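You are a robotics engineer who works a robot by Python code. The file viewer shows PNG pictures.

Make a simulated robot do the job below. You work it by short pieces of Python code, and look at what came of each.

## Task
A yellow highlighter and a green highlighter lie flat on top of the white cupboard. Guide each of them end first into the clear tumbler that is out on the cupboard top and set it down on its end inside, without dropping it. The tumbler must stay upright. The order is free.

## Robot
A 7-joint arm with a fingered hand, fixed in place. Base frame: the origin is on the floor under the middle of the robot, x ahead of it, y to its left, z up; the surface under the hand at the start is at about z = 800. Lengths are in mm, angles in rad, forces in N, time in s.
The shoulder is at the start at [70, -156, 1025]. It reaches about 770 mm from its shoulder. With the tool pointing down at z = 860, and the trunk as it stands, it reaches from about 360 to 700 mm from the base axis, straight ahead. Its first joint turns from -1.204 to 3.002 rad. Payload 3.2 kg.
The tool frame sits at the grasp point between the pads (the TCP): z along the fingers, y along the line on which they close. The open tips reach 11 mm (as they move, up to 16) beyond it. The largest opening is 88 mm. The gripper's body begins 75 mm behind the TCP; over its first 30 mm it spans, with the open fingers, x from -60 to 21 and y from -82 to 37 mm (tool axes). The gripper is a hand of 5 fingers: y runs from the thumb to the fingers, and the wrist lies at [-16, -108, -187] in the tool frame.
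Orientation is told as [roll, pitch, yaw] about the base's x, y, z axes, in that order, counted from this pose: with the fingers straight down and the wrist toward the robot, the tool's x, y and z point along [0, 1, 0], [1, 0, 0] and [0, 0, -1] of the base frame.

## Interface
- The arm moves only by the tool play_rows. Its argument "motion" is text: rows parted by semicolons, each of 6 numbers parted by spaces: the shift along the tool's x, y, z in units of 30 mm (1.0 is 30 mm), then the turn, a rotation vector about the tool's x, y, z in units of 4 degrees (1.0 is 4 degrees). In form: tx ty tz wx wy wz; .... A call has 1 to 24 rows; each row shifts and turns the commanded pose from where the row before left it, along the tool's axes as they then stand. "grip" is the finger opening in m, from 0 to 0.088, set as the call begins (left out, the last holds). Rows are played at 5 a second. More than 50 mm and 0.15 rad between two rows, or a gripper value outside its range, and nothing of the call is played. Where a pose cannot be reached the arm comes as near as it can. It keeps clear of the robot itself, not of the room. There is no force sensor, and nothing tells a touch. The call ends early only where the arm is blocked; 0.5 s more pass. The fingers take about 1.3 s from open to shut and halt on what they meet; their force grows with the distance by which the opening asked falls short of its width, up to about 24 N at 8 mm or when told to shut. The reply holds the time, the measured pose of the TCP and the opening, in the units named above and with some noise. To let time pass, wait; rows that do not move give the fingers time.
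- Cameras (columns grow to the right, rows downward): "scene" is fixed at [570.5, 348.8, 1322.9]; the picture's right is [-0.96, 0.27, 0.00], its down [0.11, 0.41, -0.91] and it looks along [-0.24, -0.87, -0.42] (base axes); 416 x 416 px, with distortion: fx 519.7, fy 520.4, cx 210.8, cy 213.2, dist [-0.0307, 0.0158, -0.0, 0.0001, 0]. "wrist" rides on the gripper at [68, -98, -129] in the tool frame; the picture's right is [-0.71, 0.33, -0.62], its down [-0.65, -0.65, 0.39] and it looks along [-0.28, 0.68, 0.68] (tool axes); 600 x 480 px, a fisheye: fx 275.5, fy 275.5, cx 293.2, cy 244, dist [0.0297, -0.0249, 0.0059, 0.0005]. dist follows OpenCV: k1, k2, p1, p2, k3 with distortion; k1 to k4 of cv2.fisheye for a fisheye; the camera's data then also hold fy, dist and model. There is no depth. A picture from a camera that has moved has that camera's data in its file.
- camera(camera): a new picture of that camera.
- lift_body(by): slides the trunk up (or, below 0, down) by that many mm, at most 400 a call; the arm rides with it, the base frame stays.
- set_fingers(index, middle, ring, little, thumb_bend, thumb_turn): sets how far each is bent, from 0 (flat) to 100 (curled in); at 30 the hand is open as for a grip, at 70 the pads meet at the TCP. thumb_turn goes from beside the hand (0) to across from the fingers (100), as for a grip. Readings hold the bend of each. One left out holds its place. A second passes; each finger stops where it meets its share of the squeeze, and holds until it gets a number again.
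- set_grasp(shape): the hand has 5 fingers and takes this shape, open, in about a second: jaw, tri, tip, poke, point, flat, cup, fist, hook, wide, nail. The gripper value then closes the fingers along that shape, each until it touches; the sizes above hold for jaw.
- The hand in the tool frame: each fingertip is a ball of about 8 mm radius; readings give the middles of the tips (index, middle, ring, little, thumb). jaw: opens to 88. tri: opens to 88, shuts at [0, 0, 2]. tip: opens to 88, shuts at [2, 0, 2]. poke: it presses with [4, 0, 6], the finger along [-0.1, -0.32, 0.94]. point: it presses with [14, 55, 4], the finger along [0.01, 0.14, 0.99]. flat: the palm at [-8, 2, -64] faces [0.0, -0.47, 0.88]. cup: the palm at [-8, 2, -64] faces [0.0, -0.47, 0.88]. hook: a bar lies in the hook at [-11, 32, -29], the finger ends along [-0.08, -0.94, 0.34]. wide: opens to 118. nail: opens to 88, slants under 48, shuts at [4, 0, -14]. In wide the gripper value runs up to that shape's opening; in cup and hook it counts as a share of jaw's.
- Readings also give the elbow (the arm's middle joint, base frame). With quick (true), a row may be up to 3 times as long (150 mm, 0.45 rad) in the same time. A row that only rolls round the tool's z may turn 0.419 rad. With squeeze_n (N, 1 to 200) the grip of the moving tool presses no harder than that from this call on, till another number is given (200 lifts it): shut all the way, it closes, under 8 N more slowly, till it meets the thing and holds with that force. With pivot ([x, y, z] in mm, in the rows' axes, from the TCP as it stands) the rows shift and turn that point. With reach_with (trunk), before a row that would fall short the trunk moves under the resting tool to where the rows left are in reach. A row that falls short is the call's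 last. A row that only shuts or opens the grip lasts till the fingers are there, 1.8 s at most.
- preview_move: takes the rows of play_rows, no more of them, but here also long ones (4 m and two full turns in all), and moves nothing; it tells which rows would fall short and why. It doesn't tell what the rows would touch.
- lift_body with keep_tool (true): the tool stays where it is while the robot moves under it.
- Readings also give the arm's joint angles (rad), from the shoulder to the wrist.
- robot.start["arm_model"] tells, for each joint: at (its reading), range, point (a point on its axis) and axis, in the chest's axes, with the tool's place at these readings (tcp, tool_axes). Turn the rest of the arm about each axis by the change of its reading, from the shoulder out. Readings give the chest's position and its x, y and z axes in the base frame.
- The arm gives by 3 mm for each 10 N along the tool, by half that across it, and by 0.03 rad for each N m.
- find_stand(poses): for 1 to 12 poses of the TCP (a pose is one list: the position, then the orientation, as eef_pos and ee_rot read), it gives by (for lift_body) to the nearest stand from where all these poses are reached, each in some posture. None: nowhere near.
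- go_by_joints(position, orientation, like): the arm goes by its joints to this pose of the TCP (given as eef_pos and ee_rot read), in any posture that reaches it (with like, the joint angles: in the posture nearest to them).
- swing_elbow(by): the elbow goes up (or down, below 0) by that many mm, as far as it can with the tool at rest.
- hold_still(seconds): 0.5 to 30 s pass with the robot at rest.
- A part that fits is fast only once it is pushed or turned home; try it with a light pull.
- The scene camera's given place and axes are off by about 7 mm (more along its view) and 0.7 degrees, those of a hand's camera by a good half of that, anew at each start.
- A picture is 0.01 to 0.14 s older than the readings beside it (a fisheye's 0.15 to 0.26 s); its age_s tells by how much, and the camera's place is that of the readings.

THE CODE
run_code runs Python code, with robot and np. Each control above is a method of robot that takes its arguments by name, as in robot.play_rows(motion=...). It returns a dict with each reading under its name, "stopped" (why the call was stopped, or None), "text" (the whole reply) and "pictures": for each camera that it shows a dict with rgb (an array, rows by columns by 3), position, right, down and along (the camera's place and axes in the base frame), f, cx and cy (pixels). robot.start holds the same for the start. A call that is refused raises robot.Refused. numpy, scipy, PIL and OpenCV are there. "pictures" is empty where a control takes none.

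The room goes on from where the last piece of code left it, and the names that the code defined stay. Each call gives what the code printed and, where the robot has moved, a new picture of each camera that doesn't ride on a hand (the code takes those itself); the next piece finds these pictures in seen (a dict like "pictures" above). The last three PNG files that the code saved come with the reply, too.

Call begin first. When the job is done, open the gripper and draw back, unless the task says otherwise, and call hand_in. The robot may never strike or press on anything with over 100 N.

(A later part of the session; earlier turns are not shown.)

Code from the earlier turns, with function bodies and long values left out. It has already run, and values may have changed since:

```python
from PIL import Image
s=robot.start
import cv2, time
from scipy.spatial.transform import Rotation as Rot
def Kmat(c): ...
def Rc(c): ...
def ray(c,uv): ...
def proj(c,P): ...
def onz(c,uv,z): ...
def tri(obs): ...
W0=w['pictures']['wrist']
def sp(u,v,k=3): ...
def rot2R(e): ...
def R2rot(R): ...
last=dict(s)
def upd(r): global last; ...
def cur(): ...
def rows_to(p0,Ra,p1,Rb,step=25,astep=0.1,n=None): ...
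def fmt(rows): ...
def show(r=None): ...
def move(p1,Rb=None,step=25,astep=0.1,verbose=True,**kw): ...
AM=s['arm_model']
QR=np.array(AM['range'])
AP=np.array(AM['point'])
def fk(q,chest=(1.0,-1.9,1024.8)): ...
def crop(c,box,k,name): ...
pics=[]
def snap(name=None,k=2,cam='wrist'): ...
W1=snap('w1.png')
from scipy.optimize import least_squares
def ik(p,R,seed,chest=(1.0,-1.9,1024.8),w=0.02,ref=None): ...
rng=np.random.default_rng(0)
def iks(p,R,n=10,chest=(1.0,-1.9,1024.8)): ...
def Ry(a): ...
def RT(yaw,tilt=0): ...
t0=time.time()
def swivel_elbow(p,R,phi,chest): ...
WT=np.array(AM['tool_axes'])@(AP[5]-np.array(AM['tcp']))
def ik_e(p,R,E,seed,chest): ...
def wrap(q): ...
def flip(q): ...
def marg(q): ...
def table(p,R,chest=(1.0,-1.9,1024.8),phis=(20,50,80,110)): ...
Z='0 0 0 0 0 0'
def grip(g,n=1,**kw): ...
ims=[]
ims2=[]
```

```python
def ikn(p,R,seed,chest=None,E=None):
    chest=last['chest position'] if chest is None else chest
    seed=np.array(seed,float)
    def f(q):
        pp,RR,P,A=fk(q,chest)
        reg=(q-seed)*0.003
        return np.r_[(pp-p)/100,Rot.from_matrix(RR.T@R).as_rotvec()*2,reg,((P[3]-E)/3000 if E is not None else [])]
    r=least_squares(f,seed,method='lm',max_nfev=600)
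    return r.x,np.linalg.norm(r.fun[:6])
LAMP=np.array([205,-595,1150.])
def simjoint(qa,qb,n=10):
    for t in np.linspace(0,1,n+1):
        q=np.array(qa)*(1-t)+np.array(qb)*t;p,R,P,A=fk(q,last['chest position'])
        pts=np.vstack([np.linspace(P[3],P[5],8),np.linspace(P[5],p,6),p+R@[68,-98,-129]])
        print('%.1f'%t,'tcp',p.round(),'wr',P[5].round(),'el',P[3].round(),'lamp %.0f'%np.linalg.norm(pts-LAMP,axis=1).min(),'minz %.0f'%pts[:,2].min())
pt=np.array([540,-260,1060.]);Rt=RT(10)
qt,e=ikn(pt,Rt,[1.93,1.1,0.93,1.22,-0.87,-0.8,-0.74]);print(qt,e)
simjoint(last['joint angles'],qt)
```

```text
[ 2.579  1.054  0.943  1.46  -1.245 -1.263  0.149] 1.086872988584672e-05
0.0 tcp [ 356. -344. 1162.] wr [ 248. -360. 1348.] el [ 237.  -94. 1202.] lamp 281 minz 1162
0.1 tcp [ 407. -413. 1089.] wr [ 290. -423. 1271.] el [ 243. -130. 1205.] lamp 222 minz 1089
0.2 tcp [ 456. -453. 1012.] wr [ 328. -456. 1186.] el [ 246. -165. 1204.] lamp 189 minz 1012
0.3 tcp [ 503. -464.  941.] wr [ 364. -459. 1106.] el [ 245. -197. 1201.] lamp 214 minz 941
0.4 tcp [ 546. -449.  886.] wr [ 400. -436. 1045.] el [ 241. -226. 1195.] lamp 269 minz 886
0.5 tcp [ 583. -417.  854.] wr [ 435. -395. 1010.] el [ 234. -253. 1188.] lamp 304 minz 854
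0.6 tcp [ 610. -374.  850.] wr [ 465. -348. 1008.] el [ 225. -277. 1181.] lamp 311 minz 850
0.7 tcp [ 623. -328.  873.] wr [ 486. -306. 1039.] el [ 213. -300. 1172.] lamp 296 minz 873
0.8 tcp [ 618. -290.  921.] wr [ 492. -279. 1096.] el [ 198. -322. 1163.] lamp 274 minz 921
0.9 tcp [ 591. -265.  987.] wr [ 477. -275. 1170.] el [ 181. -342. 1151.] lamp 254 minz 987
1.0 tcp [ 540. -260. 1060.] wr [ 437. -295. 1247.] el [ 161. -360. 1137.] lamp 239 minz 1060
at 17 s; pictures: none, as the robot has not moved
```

```python
def phi_of(q,chest):
    p,R,P,A=fk(q,chest);Sh=P[1];u=P[5]-Sh;u/=np.linalg.norm(u)
    dn=np.array([0,0,-1.]);dn-=u*(dn@u);dn/=np.linalg.norm(dn);out=np.cross(dn,u);e=P[3]-Sh
    return np.degrees(np.arctan2(e@out,e@dn))%360
print(phi_of(last['joint angles'],last['chest position']))
ch=np.array([1,-2,1175.])
def sweep(p,R,ch,q,phis):
    res={}
    for ph in phis:
        E=swivel_elbow(p,R,np.radians(ph),ch);q,e=ik_e(np.array(p,float),R,E,np.array(q,float),ch)
        print(ph,q.round(2),'m %.2f'%marg(q),'e %.3f'%e,fk(q,ch)[2][3].round());res[ph]=q
    return res
for p,R in [((500,-330,1050),RT(0)),((520,-300,1030),RT(25))]:
    print(p);res=sweep(p,R,ch,last['joint angles'],range(240,60,-15))
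```

```text
248.49315530202077
(500, -330, 1050)
240 [ 2.17 -0.44 -1.16  1.85 -1.4   1.17  1.68] m -0.04 e 0.000 [ 272.  -74. 1299.]
225 [ 2.38 -0.33 -0.95  1.85 -1.57  0.98  1.66] m 0.08 e 0.000 [ 251.  -98. 1339.]
210 [ 2.55 -0.18 -0.77  1.85 -1.76  0.8   1.69] m 0.22 e 0.000 [ 225. -131. 1371.]
195 [ 2.7  -0.01 -0.63  1.85 -2.01  0.62  1.78] m 0.27 e 0.000 [ 198. -171. 1391.]
180 [ 2.82  0.19 -0.5   1.85 -2.38  0.46  2.  ] m 0.15 e 0.000 [ 170. -215. 1397.]
165 [ 2.92  0.39 -0.4   1.85 -2.95  0.37  2.42] m -0.09 e 0.000 [ 145. -260. 1391.]
150 [ 3.01  0.6  -0.31  1.85 -3.6   0.4   2.92] m -0.74 e 0.000 [ 123. -303. 1371.]
135 [ 3.09  0.82 -0.23  1.85 -4.08  0.52  3.25] m -1.21 e 0.000 [ 106. -342. 1339.]
120 [ 3.16  1.04 -0.15  1.85 -4.38  0.69  3.41] m -1.52 e 0.000 [  96. -372. 1299.]
105 [ 3.23  1.26 -0.08  1.85 -4.61  0.87  3.46] m -1.74 e 0.000 [  93. -394. 1251.]
90 [ 3.26  1.49  0.02  1.85 -4.79  1.06  3.47] m -1.93 e 0.000 [  96. -404. 1200.]
75 [ 3.4   1.72  0.02  1.85 -4.96  1.25  3.43] m -2.09 e 0.000 [ 107. -402. 1149.]
(520, -300, 1030)
240 [ 2.08 -0.33 -1.14  1.66 -1.38  1.38  1.39] m 0.07 e 0.000 [ 289.  -99. 1283.]
225 [ 2.26 -0.23 -0.93  1.66 -1.57  1.2   1.37] m 0.18 e 0.000 [ 272. -122. 1321.]
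210 [ 2.42 -0.09 -0.75  1.66 -1.77  1.03  1.39] m 0.32 e 0.000 [ 250. -154. 1350.]
195 [ 2.55  0.08 -0.59  1.66 -2.01  0.86  1.46] m 0.41 e 0.000 [ 227. -191. 1368.]
180 [ 2.66  0.26 -0.45  1.66 -2.3   0.72  1.59] m 0.31 e 0.000 [ 203. -232. 1374.]
165 [ 2.74  0.45 -0.33  1.66 -2.67  0.61  1.82] m 0.19 e 0.000 [ 180. -273. 1368.]
150 [ 2.81  0.66 -0.2   1.66 -3.12  0.57  2.13] m -0.26 e 0.000 [ 160. -312. 1350.]
135 [ 2.85  0.86 -0.07  1.66 -3.58  0.6   2.44] m -0.72 e 0.000 [ 144. -346. 1321.]
120 [ 2.84  1.07  0.09  1.66 -3.96  0.71  2.67] m -1.10 e 0.000 [ 133. -373. 1283.]
105 [ 2.72  1.28  0.36  1.66 -4.26  0.85  2.82] m -1.39 e 0.000 [ 128. -391. 1239.]
90 [ 2.02  1.44  1.21  1.66 -4.49  1.02  2.89] m -1.63 e 0.000 [ 129. -399. 1193.]
75 [ 0.8   1.36  2.57  1.66 -4.7   1.19  2.91] m -1.84 e 0.000 [ 136. -396. 1146.]
at 17 s; pictures: none, as the robot has not moved
```

```python
r=upd(robot.set_grasp(shape='tri'))
r=upd(robot.lift_body(by=170));show()
pt=np.array([540,-260,1130.]);Rt=RT(20)
E=swivel_elbow(pt,Rt,np.radians(85),last['chest position'])
qt,e=ik_e(pt,Rt,E,np.array([1.93,1.1,0.93,1.22,-0.87,-0.8,-0.74]),last['chest position']);print(qt,e)
simjoint(last['joint angles'],qt)
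```

```text
t 20.8 pos [355.1, -345.1, 1328.9] rot [0.003, 0.002, -0.001] gap 87.0 stopped None 
 q [2.342, -0.349, -1.906, 1.623, -1.717, 1.939, 1.822] elbow [237.2, -94.1, 1370.2] chest [1.3, -1.6, 1192.0] 
 bend [30.0, 30.0, 95.0, 96.0, 29.0, 97.0] tips [[9.5, 50.8, -1.7], [-9.3, 51.6, 2.8], [-28.0, -4.2, -46.7], [-43.4, -6.9, -53.2], [0.6, -52.2, 2.4]]
[ 1.983  1.277  1.463  1.615 -1.436 -1.205  0.002] 2.5186754331568843e-06
0.0 tcp [ 356. -344. 1330.] wr [ 248. -360. 1516.] el [ 239.  -95. 1368.] lamp 343 minz 1330
0.1 tcp [ 407. -410. 1215.] wr [ 307. -433. 1406.] el [ 256. -137. 1360.] lamp 276 minz 1215
0.2 tcp [ 444. -433. 1090.] wr [ 348. -462. 1282.] el [ 268. -176. 1346.] lamp 233 minz 1090
0.3 tcp [ 470. -413.  976.] wr [ 375. -448. 1167.] el [ 273. -212. 1328.] lamp 225 minz 976
0.4 tcp [ 493. -361.  892.] wr [ 396. -401. 1081.] el [ 274. -244. 1310.] lamp 280 minz 892
0.5 tcp [ 516. -295.  849.] wr [ 419. -338. 1037.] el [ 269. -272. 1292.] lamp 322 minz 849
0.6 tcp [ 542. -234.  849.] wr [ 444. -279. 1037.] el [ 258. -299. 1276.] lamp 323 minz 849
0.7 tcp [ 566. -193.  889.] wr [ 469. -240. 1077.] el [ 243. -323. 1262.] lamp 296 minz 889
0.8 tcp [ 580. -183.  958.] wr [ 484. -233. 1146.] el [ 222. -347. 1250.] lamp 268 minz 958
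0.9 tcp [ 574. -208. 1043.] wr [ 479. -260. 1231.] el [ 196. -368. 1239.] lamp 244 minz 1043
1.0 tcp [ 540. -260. 1130.] wr [ 444. -312. 1317.] el [ 163. -385. 1230.] lamp 228 minz 1130
at 21 s; pictures: scene
```

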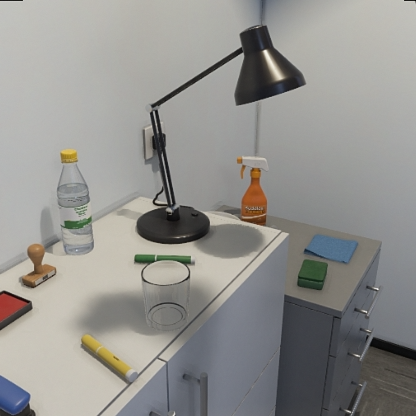

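```python
ch=last['chest position'];S1=seen['scene']
qa=np.array(last['joint angles'])
def arm_to(Wr,ph,seed,ch):
    E=swivel_elbow(np.array(Wr)-WT,np.eye(3),np.radians(ph),ch)
    def f(x):
        P=fk(np.r_[x,0,0,0],ch)[2];return np.r_[(P[5]-Wr)/100,(P[3]-E)/1000]
    return least_squares(f,seed[:4],method='lm').x
Wt=fk(qt,ch)[2][5]
wps=[qa];ph0=phi_of(qa,ch)
N=8
for i in range(1,N+1):
    t=i/N
    Wr=fk(qa,ch)[2][5]+(Wt-fk(qa,ch)[2][5])*min(1,t*3)
    ph=ph0+(85-ph0)*max(0,(t-0.125)/0.875)
    x=arm_to(Wr,ph,wps[-1],ch);q=np.r_[x,(qa*(1-t)+qt*t)[4:]];wps.append(q)
    p,R,P,A=fk(q,ch);print(q.round(2),'m %.2f'%marg(q),p.round(),P[5].round(),P[3].round(),R2rot(R).round(2))
for a,b in zip(wps[:-1],wps[1:]): simjoint(a,b,2)
```

```text
[ 2.29 -0.49 -1.64  1.75 -1.68  1.55  1.59] m -0.09 [ 427. -360. 1254.] [ 321. -342. 1442.] [ 245.  -64. 1347.] [-0.26  0.03  0.15]
[ 2.55 -0.4  -1.02  1.72 -1.65  1.15  1.37] m -0.00 [ 528. -306. 1197.] [ 395. -324. 1367.] [ 215.  -80. 1382.] [-0.32 -0.11  0.46]
[ 2.65 -0.12 -0.61  1.62 -1.61  0.76  1.14] m 0.28 [ 606. -283. 1176.] [ 444. -312. 1317.] [ 208. -141. 1401.] [-0.42 -0.28  0.56]
[ 2.8   0.16 -0.36  1.62 -1.58  0.37  0.91] m 0.17 [ 631. -307. 1208.] [ 444. -312. 1317.] [ 177. -204. 1414.] [-0.5  -0.45  0.44]
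[ 2.88  0.47 -0.13  1.62 -1.54 -0.03  0.68] m 0.09 [ 632. -332. 1211.] [ 444. -312. 1317.] [ 155. -271. 1398.] [-0.45 -0.48  0.26]
[ 2.88  0.79  0.13  1.62 -1.51 -0.42  0.46] m 0.09 [ 615. -336. 1186.] [ 444. -312. 1317.] [ 144. -329. 1357.] [-0.32 -0.37  0.12]
[ 2.71  1.09  0.53  1.62 -1.47 -0.81  0.23] m 0.26 [ 584. -309. 1152.] [ 444. -312. 1317.] [ 147. -370. 1298.] [-0.17 -0.18  0.13]
[ 1.98  1.28  1.46  1.62 -1.44 -1.2   0.  ] m 0.80 [ 540. -260. 1130.] [ 444. -312. 1317.] [ 163. -385. 1230.] [-0.    0.    0.35]
0.0 tcp [ 356. -344. 1330.] wr [ 248. -360. 1516.] el [ 239.  -95. 1368.] lamp 343 minz 1330
0.5 tcp [ 394. -354. 1294.] wr [ 286. -354. 1481.] el [ 243.  -80. 1358.] lamp 338 minz 1294
1.0 tcp [ 427. -360. 1254.] wr [ 321. -342. 1442.] el [ 245.  -64. 1347.] lamp 340 minz 1254
0.0 tcp [ 427. -360. 1254.] wr [ 321. -342. 1442.] el [ 245.  -64. 1347.] lamp 340 minz 1254
0.5 tcp [ 476. -348. 1219.] wr [ 357. -347. 1399.] el [ 232.  -73. 1365.] lamp 362 minz 1219
1.0 tcp [ 528. -306. 1197.] wr [ 395. -324. 1367.] el [ 215.  -80. 1382.] lamp 394 minz 1197
0.0 tcp [ 528. -306. 1197.] wr [ 395. -324. 1367.] el [ 215.  -80. 1382.] lamp 394 minz 1197
0.5 tcp [ 567. -301. 1178.] wr [ 421. -324. 1336.] el [ 213. -110. 1393.] lamp 393 minz 1178
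1.0 tcp [ 606. -283. 1176.] wr [ 444. -312. 1317.] el [ 208. -141. 1401.] lamp 406 minz 1176
0.0 tcp [ 606. -283. 1176.] wr [ 444. -312. 1317.] el [ 208. -141. 1401.] lamp 406 minz 1176
0.5 tcp [ 621. -297. 1190.] wr [ 444. -315. 1313.] el [ 194. -173. 1410.] lamp 403 minz 1190
1.0 tcp [ 631. -307. 1208.] wr [ 444. -312. 1317.] el [ 177. -204. 1414.] lamp 403 minz 1208
0.0 tcp [ 631. -307. 1208.] wr [ 444. -312. 1317.] el [ 177. -204. 1414.] lamp 403 minz 1208
0.5 tcp [ 634. -321. 1209.] wr [ 445. -313. 1313.] el [ 166. -238. 1408.] lamp 393 minz 1209
1.0 tcp [ 632. -332. 1211.] wr [ 444. -312. 1317.] el [ 155. -271. 1398.] lamp 380 minz 1211
0.0 tcp [ 632. -332. 1211.] wr [ 444. -312. 1317.] el [ 155. -271. 1398.] lamp 380 minz 1211
0.5 tcp [ 626. -334. 1196.] wr [ 446. -310. 1313.] el [ 150. -302. 1380.] lamp 360 minz 1196
1.0 tcp [ 615. -336. 1186.] wr [ 444. -312. 1317.] el [ 144. -329. 1357.] lamp 335 minz 1186
0.0 tcp [ 615. -336. 1186.] wr [ 444. -312. 1317.] el [ 144. -329. 1357.] lamp 335 minz 1186
0.5 tcp [ 604. -316. 1164.] wr [ 448. -305. 1313.] el [ 148. -351. 1328.] lamp 307 minz 1164
1.0 tcp [ 584. -309. 1152.] wr [ 444. -312. 1317.] el [ 147. -370. 1298.] lamp 276 minz 1152
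0.0 tcp [ 584. -309. 1152.] wr [ 444. -312. 1317.] el [ 147. -370. 1298.] lamp 276 minz 1152
0.5 tcp [ 569. -262. 1134.] wr [ 452. -294. 1313.] el [ 164. -377. 1263.] lamp 249 minz 1134
1.0 tcp [ 540. -260. 1130.] wr [ 444. -312. 1317.] el [ 163. -385. 1230.] lamp 228 minz 1130
at 21 s; pictures: none, as the robot has not moved
```

```python
def goq(q,verbose=True):
    p,R,P,A=fk(q,last['chest position'])
    r=upd(robot.go_by_joints(position=[float(x) for x in p],orientation=[float(x) for x in R2rot(R)],like=[float(x) for x in q]))
    if verbose: print('want',np.round(q,2),'got',r['joint angles'],r['eef_pos'],r['stopped'])
    return r
simjoint(qa,wps[3],4)
for q in [wps[3],wps[4],wps[5],wps[6],wps[7],wps[8]]:
    r=goq(q)
    if r['stopped'] or np.abs(np.array(r['joint angles'])-q).max()>0.5: print(r['text']);break
show();W2=snap('w.png')
```

```text
0.0 tcp [ 356. -344. 1330.] wr [ 248. -360. 1516.] el [ 239.  -95. 1368.] lamp 343 minz 1330
0.2 tcp [ 416. -379. 1276.] wr [ 297. -397. 1455.] el [ 233. -111. 1377.] lamp 326 minz 1276
0.5 tcp [ 482. -379. 1225.] wr [ 350. -401. 1395.] el [ 227. -123. 1385.] lamp 334 minz 1225
0.8 tcp [ 549. -346. 1190.] wr [ 401. -371. 1346.] el [ 219. -133. 1393.] lamp 356 minz 1190
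1.0 tcp [ 606. -283. 1176.] wr [ 444. -312. 1317.] el [ 208. -141. 1401.] lamp 406 minz 1176
want [ 2.65 -0.12 -0.61  1.62 -1.61  0.76  1.14] got [2.641, -0.148, -0.625, 1.621, -1.585, 0.766, 1.134] [607.1, -281.5, 1176.6] None
want [ 2.8   0.16 -0.36  1.62 -1.58  0.37  0.91] got [2.791, 0.11, -0.394, 1.618, -1.543, 0.407, 0.929] [629.9, -306.6, 1210.8] None
want [ 2.88  0.47 -0.13  1.62 -1.54 -0.03  0.68] got [2.871, 0.407, -0.169, 1.614, -1.62, 0.026, 0.822] [632.3, -332.9, 1212.0] None
want [ 2.88  0.79  0.13  1.62 -1.51 -0.42  0.46] got [2.89, 0.735, 0.086, 1.621, -1.466, -0.375, 0.466] [614.0, -336.0, 1187.1] None
want [ 2.71  1.09  0.53  1.62 -1.47 -0.81  0.23] got [2.723, 1.072, 0.499, 1.618, -1.459, -0.798, 0.234] [584.6, -309.6, 1153.5] None
want [ 1.98  1.28  1.46  1.62 -1.44 -1.2   0.  ] got [2.047, 1.278, 1.391, 1.628, -1.426, -1.19, 0.009] [537.6, -259.8, 1132.9] None
t 30.6 pos [537.6, -259.8, 1132.9] rot [0.0, 0.0, 0.347] gap 87.0 stopped None 
 q [2.047, 1.278, 1.391, 1.628, -1.426, -1.19, 0.009] elbow [159.0, -386.2, 1237.0] chest [-0.2, -1.8, 1195.0] 
 bend [30.0, 30.0, 95.0, 96.0, 29.0, 97.0] tips [[10.4, 50.6, -1.4], [-9.3, 51.6, 2.8], [-28.0, -4.2, -46.7], [-43.4, -6.9, -53.2], [0.6, -52.2, 2.4]]
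at 31 s; pictures: scene, w.png
```

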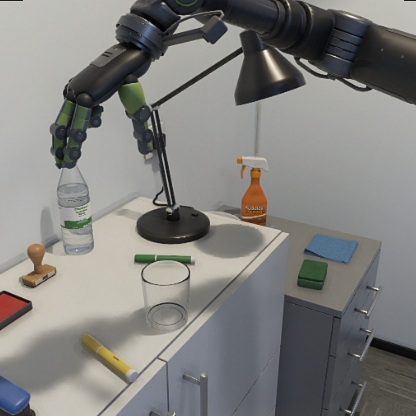

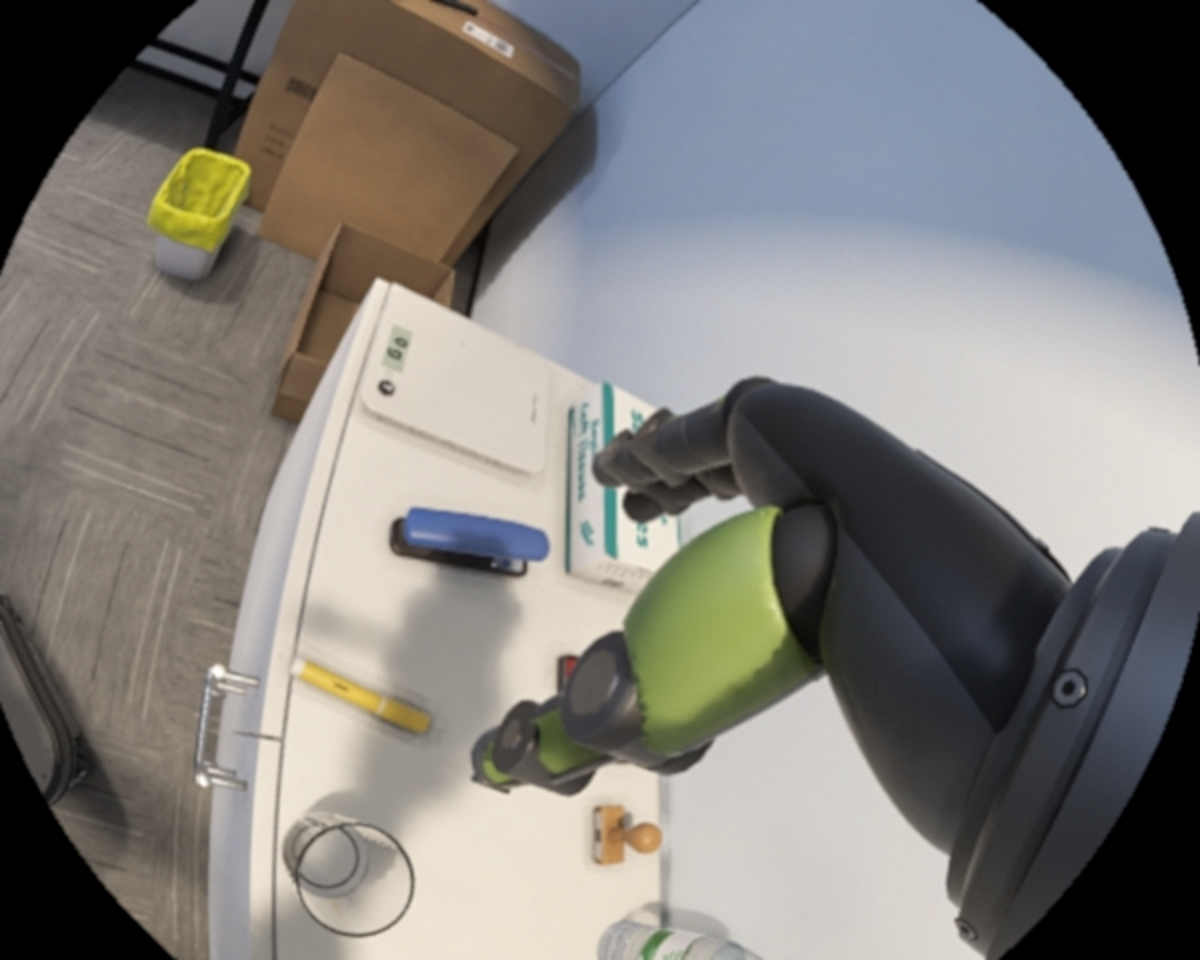

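```python
def prev(p1,Rb=None,step=25,astep=0.1):
    p0,Ra=cur()
    if Rb is None: Rb=Ra
    rows=rows_to(p0,Ra,np.array(p1,float),Rb,step,astep)
    if len(rows)>24: rows=rows_to(p0,Ra,np.array(p1,float),Rb,n=24)
    return robot.preview_move(motion=fmt(rows))['text']
def smove(p1,Rb=None,**kw):
    t=prev(p1,Rb)
    if 'would fall short' in t: print('NOT MOVED',t);raise RuntimeError('short')
    return move(p1,Rb,**kw)
r=upd(robot.lift_body(by=-80))
print(prev([520,-300,980],RT(25)))
smove([520,-300,980],RT(25));W3=snap('w3.png')
smove([470,-390,990],RT(-20));W4=snap('w4.png')
```

```text
every row is in reach
fingertips at the last pose, as now bent (base frame): [[562.0, -270.0, 980.0], [572.0, -288.0, 976.0], [529.0, -328.0, 1026.0], [533.0, -343.0, 1032.0], [473.0, -323.0, 977.0]]
t 33.5 pos [521.6, -299.4, 978.7] rot [0.002, -0.001, 0.438] gap 87.0 stopped None 
 q [1.958, 1.426, 1.304, 1.656, -1.36, -1.051, -0.243] elbow [133.2, -400.4, 1126.5] chest [0.2, -3.2, 1114.4] 
 bend [30.0, 30.0, 95.0, 96.0, 29.0, 97.0] tips [[10.4, 50.6, -1.4], [-9.3, 51.6, 2.8], [-28.0, -4.2, -46.7], [-43.4, -6.9, -53.2], [0.6, -52.2, 2.4]]
t 36.1 pos [469.0, -391.0, 989.9] rot [0.002, -0.004, -0.344] gap 87.0 stopped None 
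 q [2.037, 1.702, 1.335, 1.915, -1.897, -1.251, 0.583] elbow [67.3, -405.6, 1107.1] chest [1.0, -2.5, 1115.0] 
 bend [30.0, 30.0, 95.0, 96.0, 29.0, 97.0] tips [[10.4, 50.6, -1.4], [-9.3, 51.6, 2.8], [-28.0, -4.2, -46.7], [-43.4, -6.9, -53.2], [0.6, -52.2, 2.4]]
at 36 s; pictures: scene, w3.png, w4.png
```

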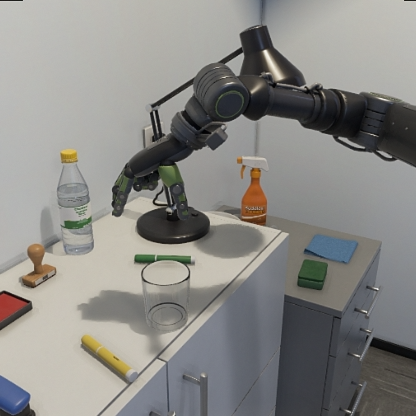

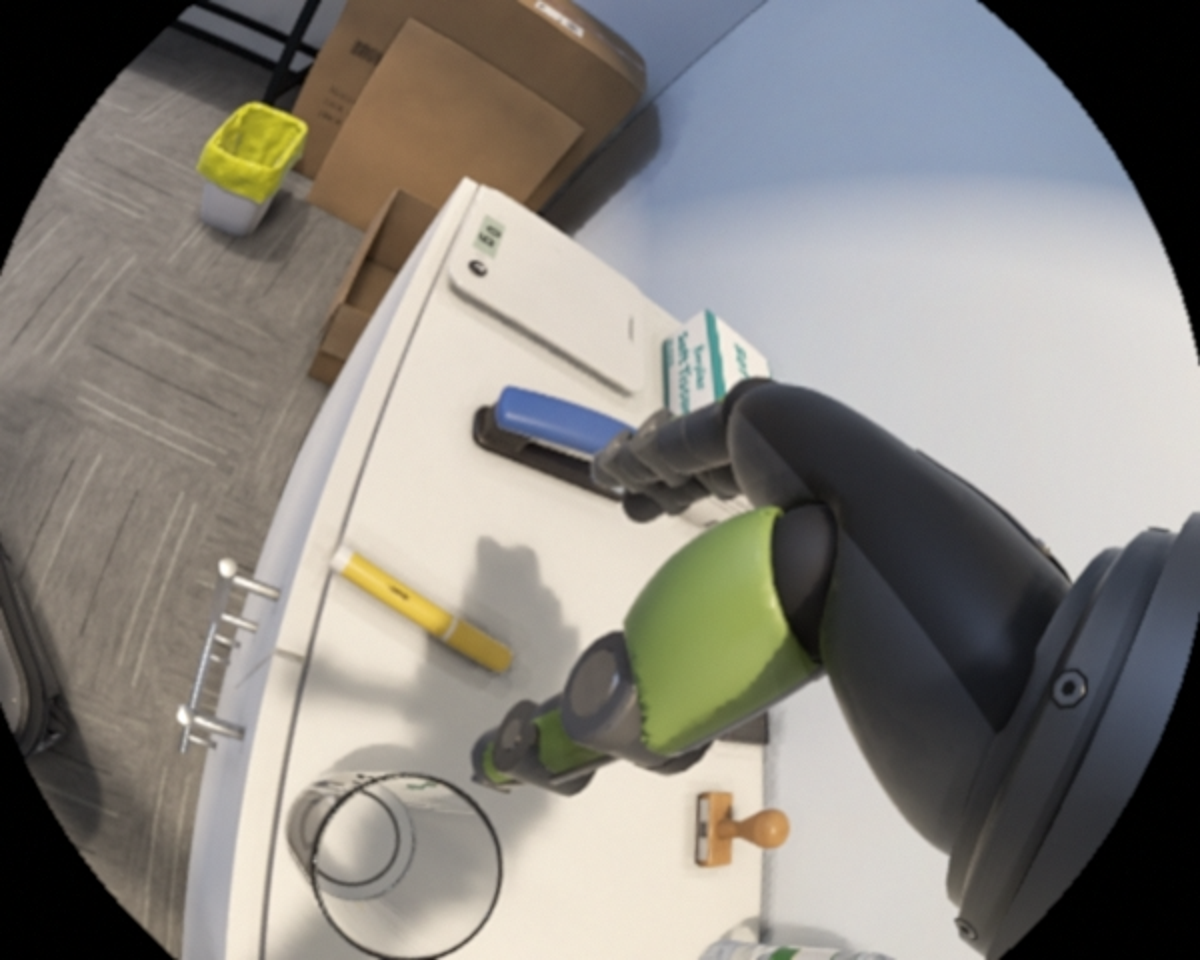

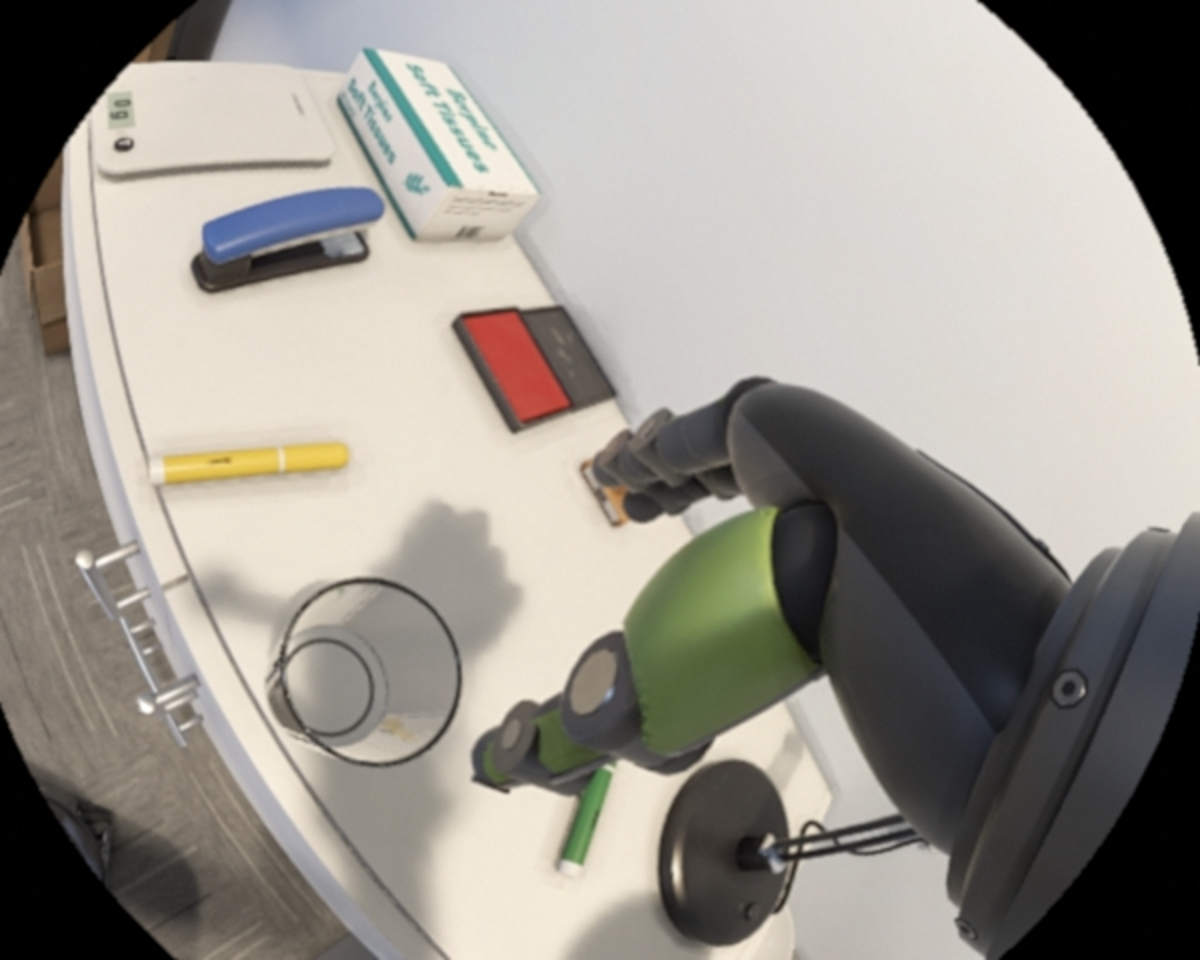

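```python
smove([440,-450,980],RT(-65));W5=snap('w5.png')
print(prev([400,-500,930],RT(-107)))
```

```text
t 38.1 pos [439.5, -449.5, 979.5] rot [-0.004, 0.003, -1.142] gap 87.0 stopped None 
 q [2.018, 1.627, 1.304, 1.876, -2.173, -1.614, 1.326] elbow [86.5, -405.3, 1112.1] chest [1.1, -2.6, 1115.0] 
 bend [30.0, 30.0, 95.0, 96.0, 29.0, 97.0] tips [[10.4, 50.6, -1.4], [-9.3, 51.6, 2.8], [-28.0, -4.2, -46.7], [-43.4, -6.9, -53.2], [0.6, -52.2, 2.4]]
every row is in reach
fingertips at the last pose, as now bent (base frame): [[396.0, -552.0, 932.0], [376.0, -548.0, 928.0], [375.0, -489.0, 978.0], [362.0, -482.0, 984.0], [416.0, -450.0, 929.0]]
at 38 s; pictures: scene, w5.png
```

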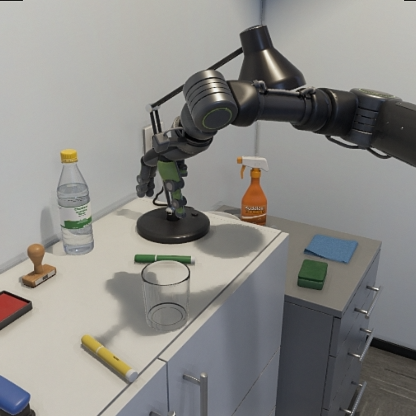

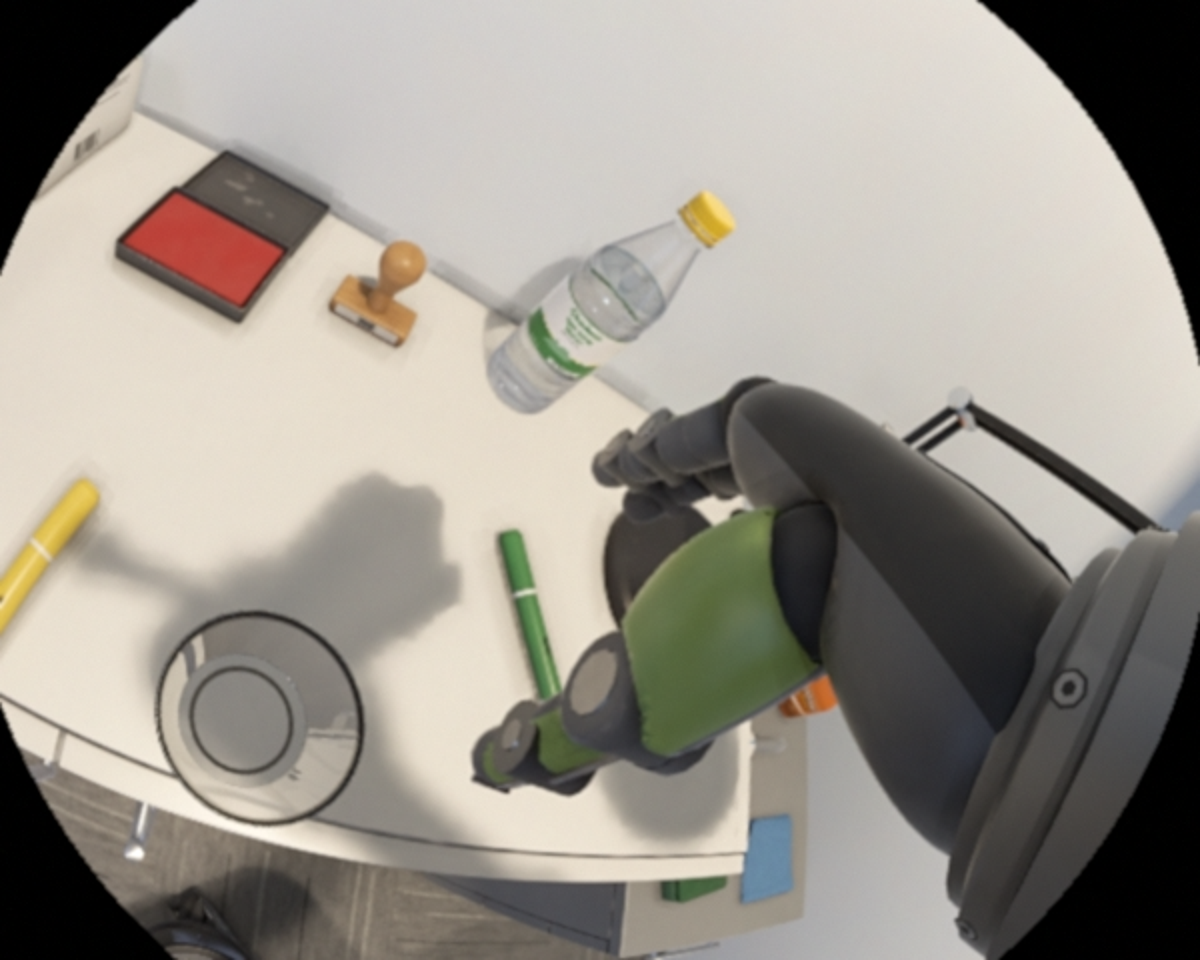

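```python
smove([365,-545,900],RT(-107,10));W6=snap('w6.png')
```

```text
t 40.3 pos [366.0, -547.0, 899.7] rot [0.173, 0.0, -1.863] gap 87.0 stopped None 
 q [1.941, 1.785, 1.159, 1.782, -2.321, -1.597, 1.937] elbow [47.1, -404.8, 1091.7] chest [0.8, -2.6, 1115.0] 
 bend [30.0, 30.0, 95.0, 96.0, 29.0, 97.0] tips [[10.4, 50.6, -1.4], [-9.3, 51.6, 2.8], [-28.0, -4.2, -46.7], [-43.4, -6.9, -53.2], [0.6, -52.2, 2.4]]
at 40 s; pictures: scene, w6.png
```

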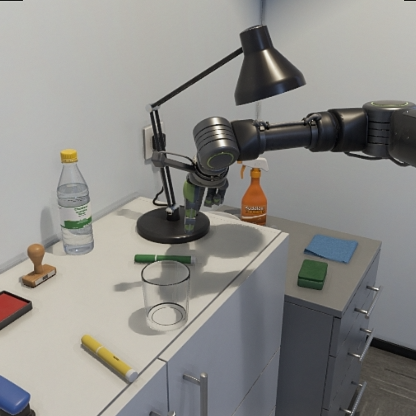

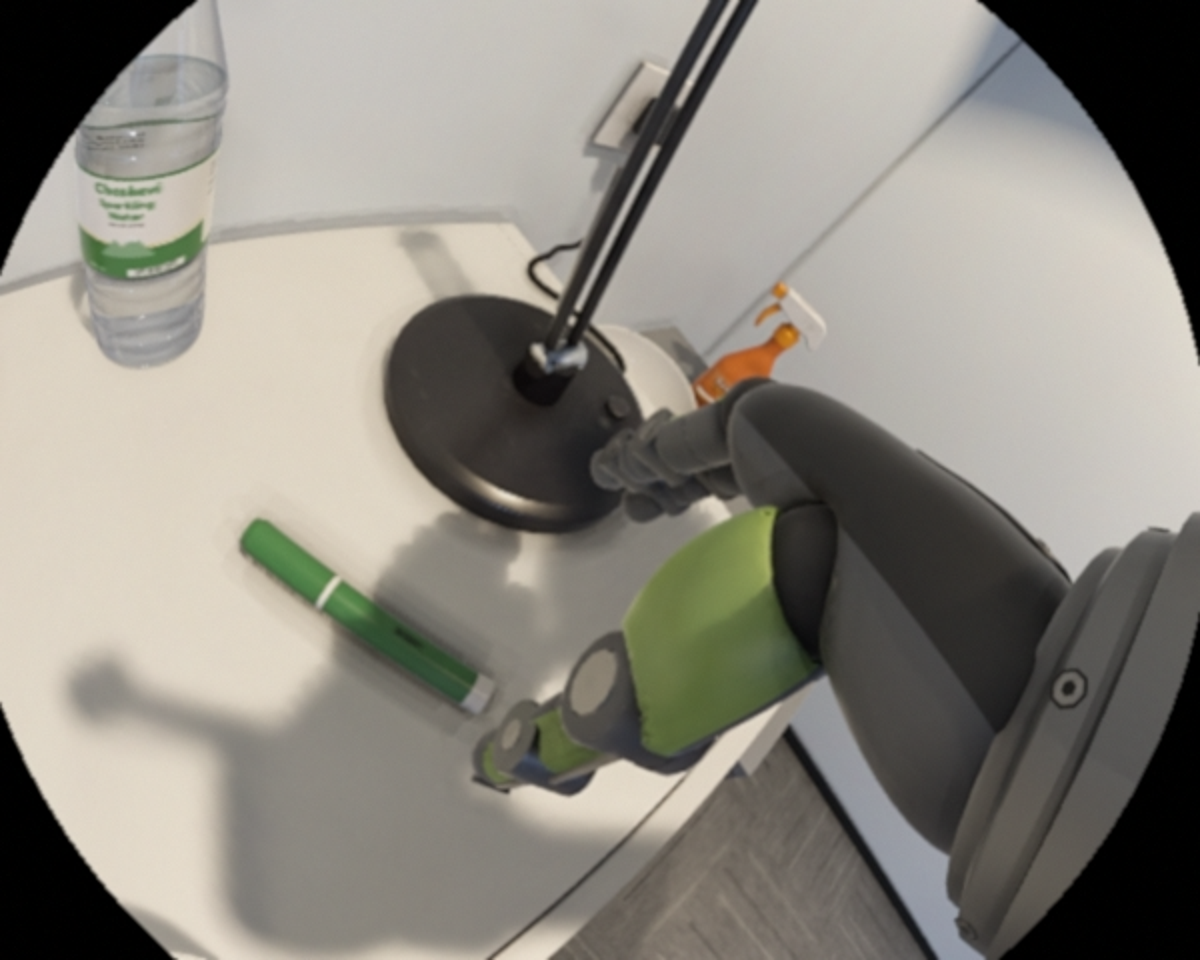

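```python
from scipy.ndimage import map_coordinates, gaussian_filter
W0['pose']=(np.array(s['eef_pos']),rot2R(s['ee_rot']))
views={'W0':W0,'W1':W1,'W2':W2,'W3':W3,'W4':W4,'W5':W5,'W6':W6,'S':S1}
def samp(img,uv): return map_coordinates(img,[uv[...,1],uv[...,0]],order=1,mode='nearest')
def gray(c): return c['rgb'].astype(float).mean(2)
def ridge(c,uv,half=5,thr=18):
    g=gaussian_filter(gray(c),0.5);t=np.gradient(uv,axis=0);t/=np.linalg.norm(t,axis=1)[:,None];n=np.c_[-t[:,1],t[:,0]]
    ss=np.arange(-half-2,half+2.01,0.25);out=[]
    for p,nn in zip(uv,n):
        if not(6<p[0]<g.shape[1]-6 and 6<p[1]<g.shape[0]-6): continue
        v=samp(g,p+ss[:,None]*nn);resp=np.minimum(v[:-16],v[16:])-v[8:-8];i=resp.argmax()
        if resp[i]>thr and 0<i<len(resp)-1:
            seg=v[i:i+17];w_=np.clip(np.minimum(seg[0],seg[-1])-seg,0,None);out.append(p+nn*(ss[i:i+17]@w_/w_.sum()))
    return np.array(out).reshape(-1,2)
def circ(c3,r,n=60):
    a=np.linspace(0,2*np.pi,n,endpoint=False);return np.array(c3)+r*np.c_[np.cos(a),np.sin(a),0*a]
for k in ['W3','W4','W5']: print(k,proj(views[k],[449,-357,886])*2)
print(tri([(W3,sp(407,866,2)),(W4,sp(371,671,2)),(W5,sp(260,717,2)),(W0,sp(346,494,2)),(W1,sp(423,594,2))]))
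print('gap',tri([(W3,sp(304,659,2)),(W4,sp(189,576,2)),(W2,sp(281,739,2)),(W0,sp(274,447,2)),(W1,sp(329,528,2))]))
print('yb',tri([(W3,sp(449,628,2)),(W4,sp(281,460,2)),(W5,sp(41,550,2)),(W0,sp(345,410,2)),(W1,sp(401,484,2))]))
print('gb',tri([(W6,sp(328,592,2)),(W5,sp(524,594,2)),(W0,sp(471,657,2))]))
print('st',tri([(W3,sp(770,829,2)),(W2,sp(646,838,2)),(W5,sp(402,263,2)),(W0,sp(571,485,2)),(W1,sp(634,553,2))]))
for k,c in views.items():
    if 'pose' in c:
        p,R=c['pose'];print(k,R.T@(c['position']-p),R.T@c['along'],R.T@c['right'])
```

```text
W3 [[406.069 840.824]]
W4 [[367.227 659.559]]
W5 [[264.068 723.2  ]]
(array([ 445.779, -358.736,  889.206]), array([6.442, 1.606, 6.697, 2.3  , 0.509]))
gap (array([ 474.399, -268.147,  808.766]), array([4.383, 1.344, 1.252, 1.892, 2.519]))
yb (array([ 569.271, -293.229,  800.393]), array([7.079, 1.968, 6.572, 3.623, 0.701]))
gb (array([ 433.904, -552.488,  805.943]), array([6.002, 5.145, 2.009]))
st (array([ 646.237, -537.383,  874.806]), array([3.12 , 2.131, 3.395, 0.811, 1.965]))
W0 [  69.229  -98.369 -127.631] [-0.28   0.68   0.677] [-0.707  0.331 -0.625]
W1 [  68.692  -97.568 -129.595] [-0.28   0.679  0.678] [-0.707  0.333 -0.624]
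W2 [  68.407  -97.125 -127.2  ] [-0.277  0.681  0.678] [-0.707  0.333 -0.624]
W3 [  69.029  -98.847 -129.061] [-0.279  0.68   0.678] [-0.708  0.331 -0.624]
W4 [  66.695  -98.387 -128.461] [-0.28   0.679  0.678] [-0.707  0.332 -0.624]
W5 [  66.203  -97.982 -128.872] [-0.279  0.678  0.68 ] [-0.71   0.331 -0.621]
W6 [  65.511  -98.908 -128.542] [-0.278  0.68   0.678] [-0.707  0.333 -0.624]
at 40 s; pictures: none, as the robot has not moved
```

```python
obsP={
'gap':{'W3':(304,659),'W4':(189,576),'W2':(281,739),'W0':(274,447),'W1':(329,528),'S':(475,1075)},
'yb':{'W3':(449,628),'W4':(281,460),'W5':(41,550),'W0':(345,410),'W1':(401,484),'W2':(383,705),'S':(298,1048)},
'gb':{'W6':(328,592),'W5':(524,594),'W0':(471,657),'S':(467,775)},
'st':{'W3':(770,829),'W2':(646,838),'W5':(402,263),'W0':(571,485),'W1':(634,553),'S':(107,754)},
'rim':{'W3':(407,866),'W4':(371,671),'W5':(260,717),'W0':(346,494),'W1':(423,594),'W2':(356,879),'S':(498,818)},
'btn':{'W0':(301,208),'W1':(339,251),'W2':(387,387),'W3':(478,268),'W4':(124,144)},
'lampsw':{'W1':(620,899),'W4':(750,911),'W6':(617,406),'S':(585,642)},
'lampel':{'W0':(795,748),'W1':(869,827),'W5':(960,400),'S':(449,323)},
'red1':{'W0':(479,372),'W1':(531,429),'W4':(462,319),'W5':(123,243)},
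'red2':{'W0':(493,442),'W1':(553,505),'W4':(521,422),'W5':(242,306),'S':(88,912)},
'handle':{'W3':(227,569),'W4':(85,560),'W2':(216,673)},
'handle2':{'W3':(184,715),'W4':(146,706),'W5':(135,850),'S':(612,1128)},
}
def corr(c,x):
    R=Rc(c);d=dict(c);R2=R@Rot.from_rotvec(x[3:6]).as_matrix()
    d['position']=np.array(c['position'])+R@x[:3];d['right'],d['down'],d['along']=R2.T;return d
vk=list(views);pk=list(obsP)
def pix(k,uv): return sp(*uv,3 if k=='S' else 2)
P0=np.array([tri([(views[k],pix(k,uv)) for k,uv in obsP[n].items()])[0] for n in pk])
def unpack(x):
    cams={}
    for i,k in enumerate(vk):
        cams[k]=corr(views[k],x[6:12]) if k=='S' else corr(views[k],x[:6]+x[12+6*i:18+6*i])
    return cams,x[12+6*len(vk):].reshape(-1,3)
def f(x):
    cams,P=unpack(x);r=[]
    for j,n in enumerate(pk):
        for k,uv in obsP[n].items(): r+=list((proj(cams[k],P[j])[0]-pix(k,uv))/0.7)
    r+=list(x[:3]/3)+list(x[3:6]/0.006)+list(x[6:9]/6)+list(x[9:12]/0.01)
    for i in range(len(vk)): r+=list(x[12+6*i:15+6*i]/1.0)+list(x[15+6*i:18+6*i]/0.003)
    return np.array(r)
sol=least_squares(f,np.r_[np.zeros(12+6*len(vk)),P0.ravel()],x_scale='jac',loss='soft_l1')
x=sol.x;cams,P=unpack(x);print('wrist',x[:6],'scene',x[6:12]);print(x[12:12+6*len(vk)].reshape(-1,6))
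for j,n in enumerate(pk): print(n,P[j].round(1),{k:np.round(proj(cams[k],P[j])[0]-pix(k,uv),1).tolist() for k,uv in obsP[n].items()})
```

```text
wrist [ 3.098 -1.387  7.452 -0.005  0.001 -0.001] scene [-0.069  0.273 -3.829  0.01   0.001 -0.002]
[[ 0.11   0.008  0.026 -0.001  0.002  0.001]
 [ 0.175  0.299  0.519 -0.001  0.001 -0.001]
 [-0.245  0.408 -0.28  -0.002 -0.    -0.   ]
 [ 0.129 -0.326  0.041  0.002  0.     0.002]
 [-0.101 -0.962  0.187 -0.002  0.     0.001]
 [-0.054  0.421 -1.061  0.018 -0.01  -0.034]
 [ 0.229 -0.201  0.741 -0.     0.     0.   ]
 [ 0.    -0.     0.    -0.     0.    -0.   ]]
gap [ 482.2 -272.6  799.6] {'W3': [-0.3, -0.0], 'W4': [-0.3, -0.0], 'W2': [0.1, -0.1], 'W0': [0.1, 0.3], 'W1': [0.0, 0.3], 'S': [-1.0, -0.2]}
yb [ 564.4 -298.5  812.8] {'W3': [0.3, -0.0], 'W4': [-0.0, -0.3], 'W5': [0.4, -0.7], 'W0': [-0.4, 0.0], 'W1': [-0.1, -0.4], 'W2': [-0.7, 0.4], 'S': [0.9, 0.2]}
gb [ 433.6 -553.2  813.4] {'W6': [0.4, -0.3], 'W5': [-0.4, -0.7], 'W0': [-1.9, -0.8], 'S': [0.7, -0.0]}
st [ 658.1 -547.2  864.1] {'W3': [-0.2, -0.0], 'W2': [0.1, 0.0], 'W5': [-0.1, -0.5], 'W0': [-0.0, 0.1], 'W1': [-0.1, 0.2], 'S': [0.2, 0.1]}
rim [ 449.  -363.1  891.1] {'W3': [0.1, 0.2], 'W4': [0.2, -0.7], 'W5': [0.1, 0.6], 'W0': [0.2, -0.1], 'W1': [-0.1, -0.1], 'W2': [-0.3, 0.2], 'S': [-0.5, 0.6]}
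btn [737.4 -55.8 823.4] {'W0': [0.3, 0.5], 'W1': [-0.1, -0.1], 'W2': [-0.1, -0.1], 'W3': [0.1, -0.1], 'W4': [-0.1, -0.1]}
lampsw [ 313.1 -719.   823.4] {'W1': [0.4, -0.1], 'W4': [0.4, 0.4], 'W6': [-0.3, 0.4], 'S': [-0.0, 0.1]}
lampel [ 405.1 -739.6 1073.8] {'W0': [0.3, 0.3], 'W1': [-0.8, -0.5], 'W5': [0.1, 0.2], 'S': [-0.3, -0.2]}
red1 [ 748.5 -381.   811.6] {'W0': [0.0, 0.0], 'W1': [1.1, 0.4], 'W4': [-0.1, 0.6], 'W5': [-1.1, -0.3]}
red2 [ 673.9 -451.1  815.4] {'W0': [0.8, -0.5], 'W1': [0.2, 0.5], 'W4': [-0.1, 0.8], 'W5': [-1.0, 0.3], 'S': [-0.7, -0.6]}
handle [ 473.8 -202.2  759.4] {'W3': [-0.2, -0.1], 'W4': [-0.2, 0.2], 'W2': [1.2, -0.1]}
handle2 [ 409.6 -266.9  752.5] {'W3': [0.3, -0.4], 'W4': [0.2, -0.9], 'W5': [1.0, 0.4], 'S': [0.7, 0.1]}
at 40 s; pictures: none, as the robot has not moved
```

```python
from PIL import ImageDraw
XW=x[:6].copy();XS=x[6:12].copy()
def still(name=None,t=0.6,n=3):
    upd(robot.hold_still(seconds=t))
    cs=[];ps=[];Rs=[]
    for i in range(n):
        r=robot.camera(camera='wrist');cs.append(r['pictures']['wrist'])
    c=dict(cs[0]);c['rgb']=np.mean([k['rgb'] for k in cs],0).round().astype(np.uint8)
    for key in ['position','right','down','along']: c[key]=np.mean([k[key] for k in cs],0)
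    c['pose']=cur();c['tips']=np.array(last['fingertips']);c['allpos']=[k['position'] for k in cs];pics.append(c)
    if name: Image.fromarray(c['rgb']).resize((1200,960),Image.BICUBIC).save(name)
    return c
def overlay(c,curves,box,k,name,dots=()):
    im=Image.fromarray(c['rgb']).crop(box);im=im.resize((im.width*k,im.height*k),Image.BICUBIC);d=ImageDraw.Draw(im)
    for P,col in curves:
        uv=(proj(c,P)+0.5-np.array(box[:2]))*k
        for u,v in uv: d.ellipse([u-1,v-1,u+1,v+1],fill=col)
    for uv,col in dots:
        for u,v in (np.array(uv)+0.5-np.array(box[:2]))*k: d.ellipse([u-1.5,v-1.5,u+1.5,v+1.5],fill=col)
    if name: im.save(name)
    return im
def ball(c,P,r,n=40):
    d=P-c['position'];d/=np.linalg.norm(d);a=np.cross(d,[0.3,0.5,0.8]);a/=np.linalg.norm(a);b=np.cross(d,a);t=np.linspace(0,2*np.pi,n)
    return P+r*(np.cos(t)[:,None]*a+np.sin(t)[:,None]*b)
W7=still();print(W7['allpos'],W6['position'],W7['pose'][0])
p,R=W7['pose'];c=corr(W7,XW)
overlay(c,[(ball(c,p+R@t,8),'red') for t in W7['tips'][[0,1,4]]],(200,190,380,420),5,'a.png')
overlay(W7,[(ball(W7,p+R@t,8),'red') for t in W7['tips'][[0,1,4]]],(200,190,380,420),5,'b.png')
```

```text
[array([ 435.2, -464.3, 1037.7]), array([ 435.2, -464.3, 1037.7]), array([ 435.2, -464.3, 1037.7])] [ 435.1 -464.5 1037.6] [ 366.2 -546.9  899.8]
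at 41 s; pictures: scene, a.png, b.png
```

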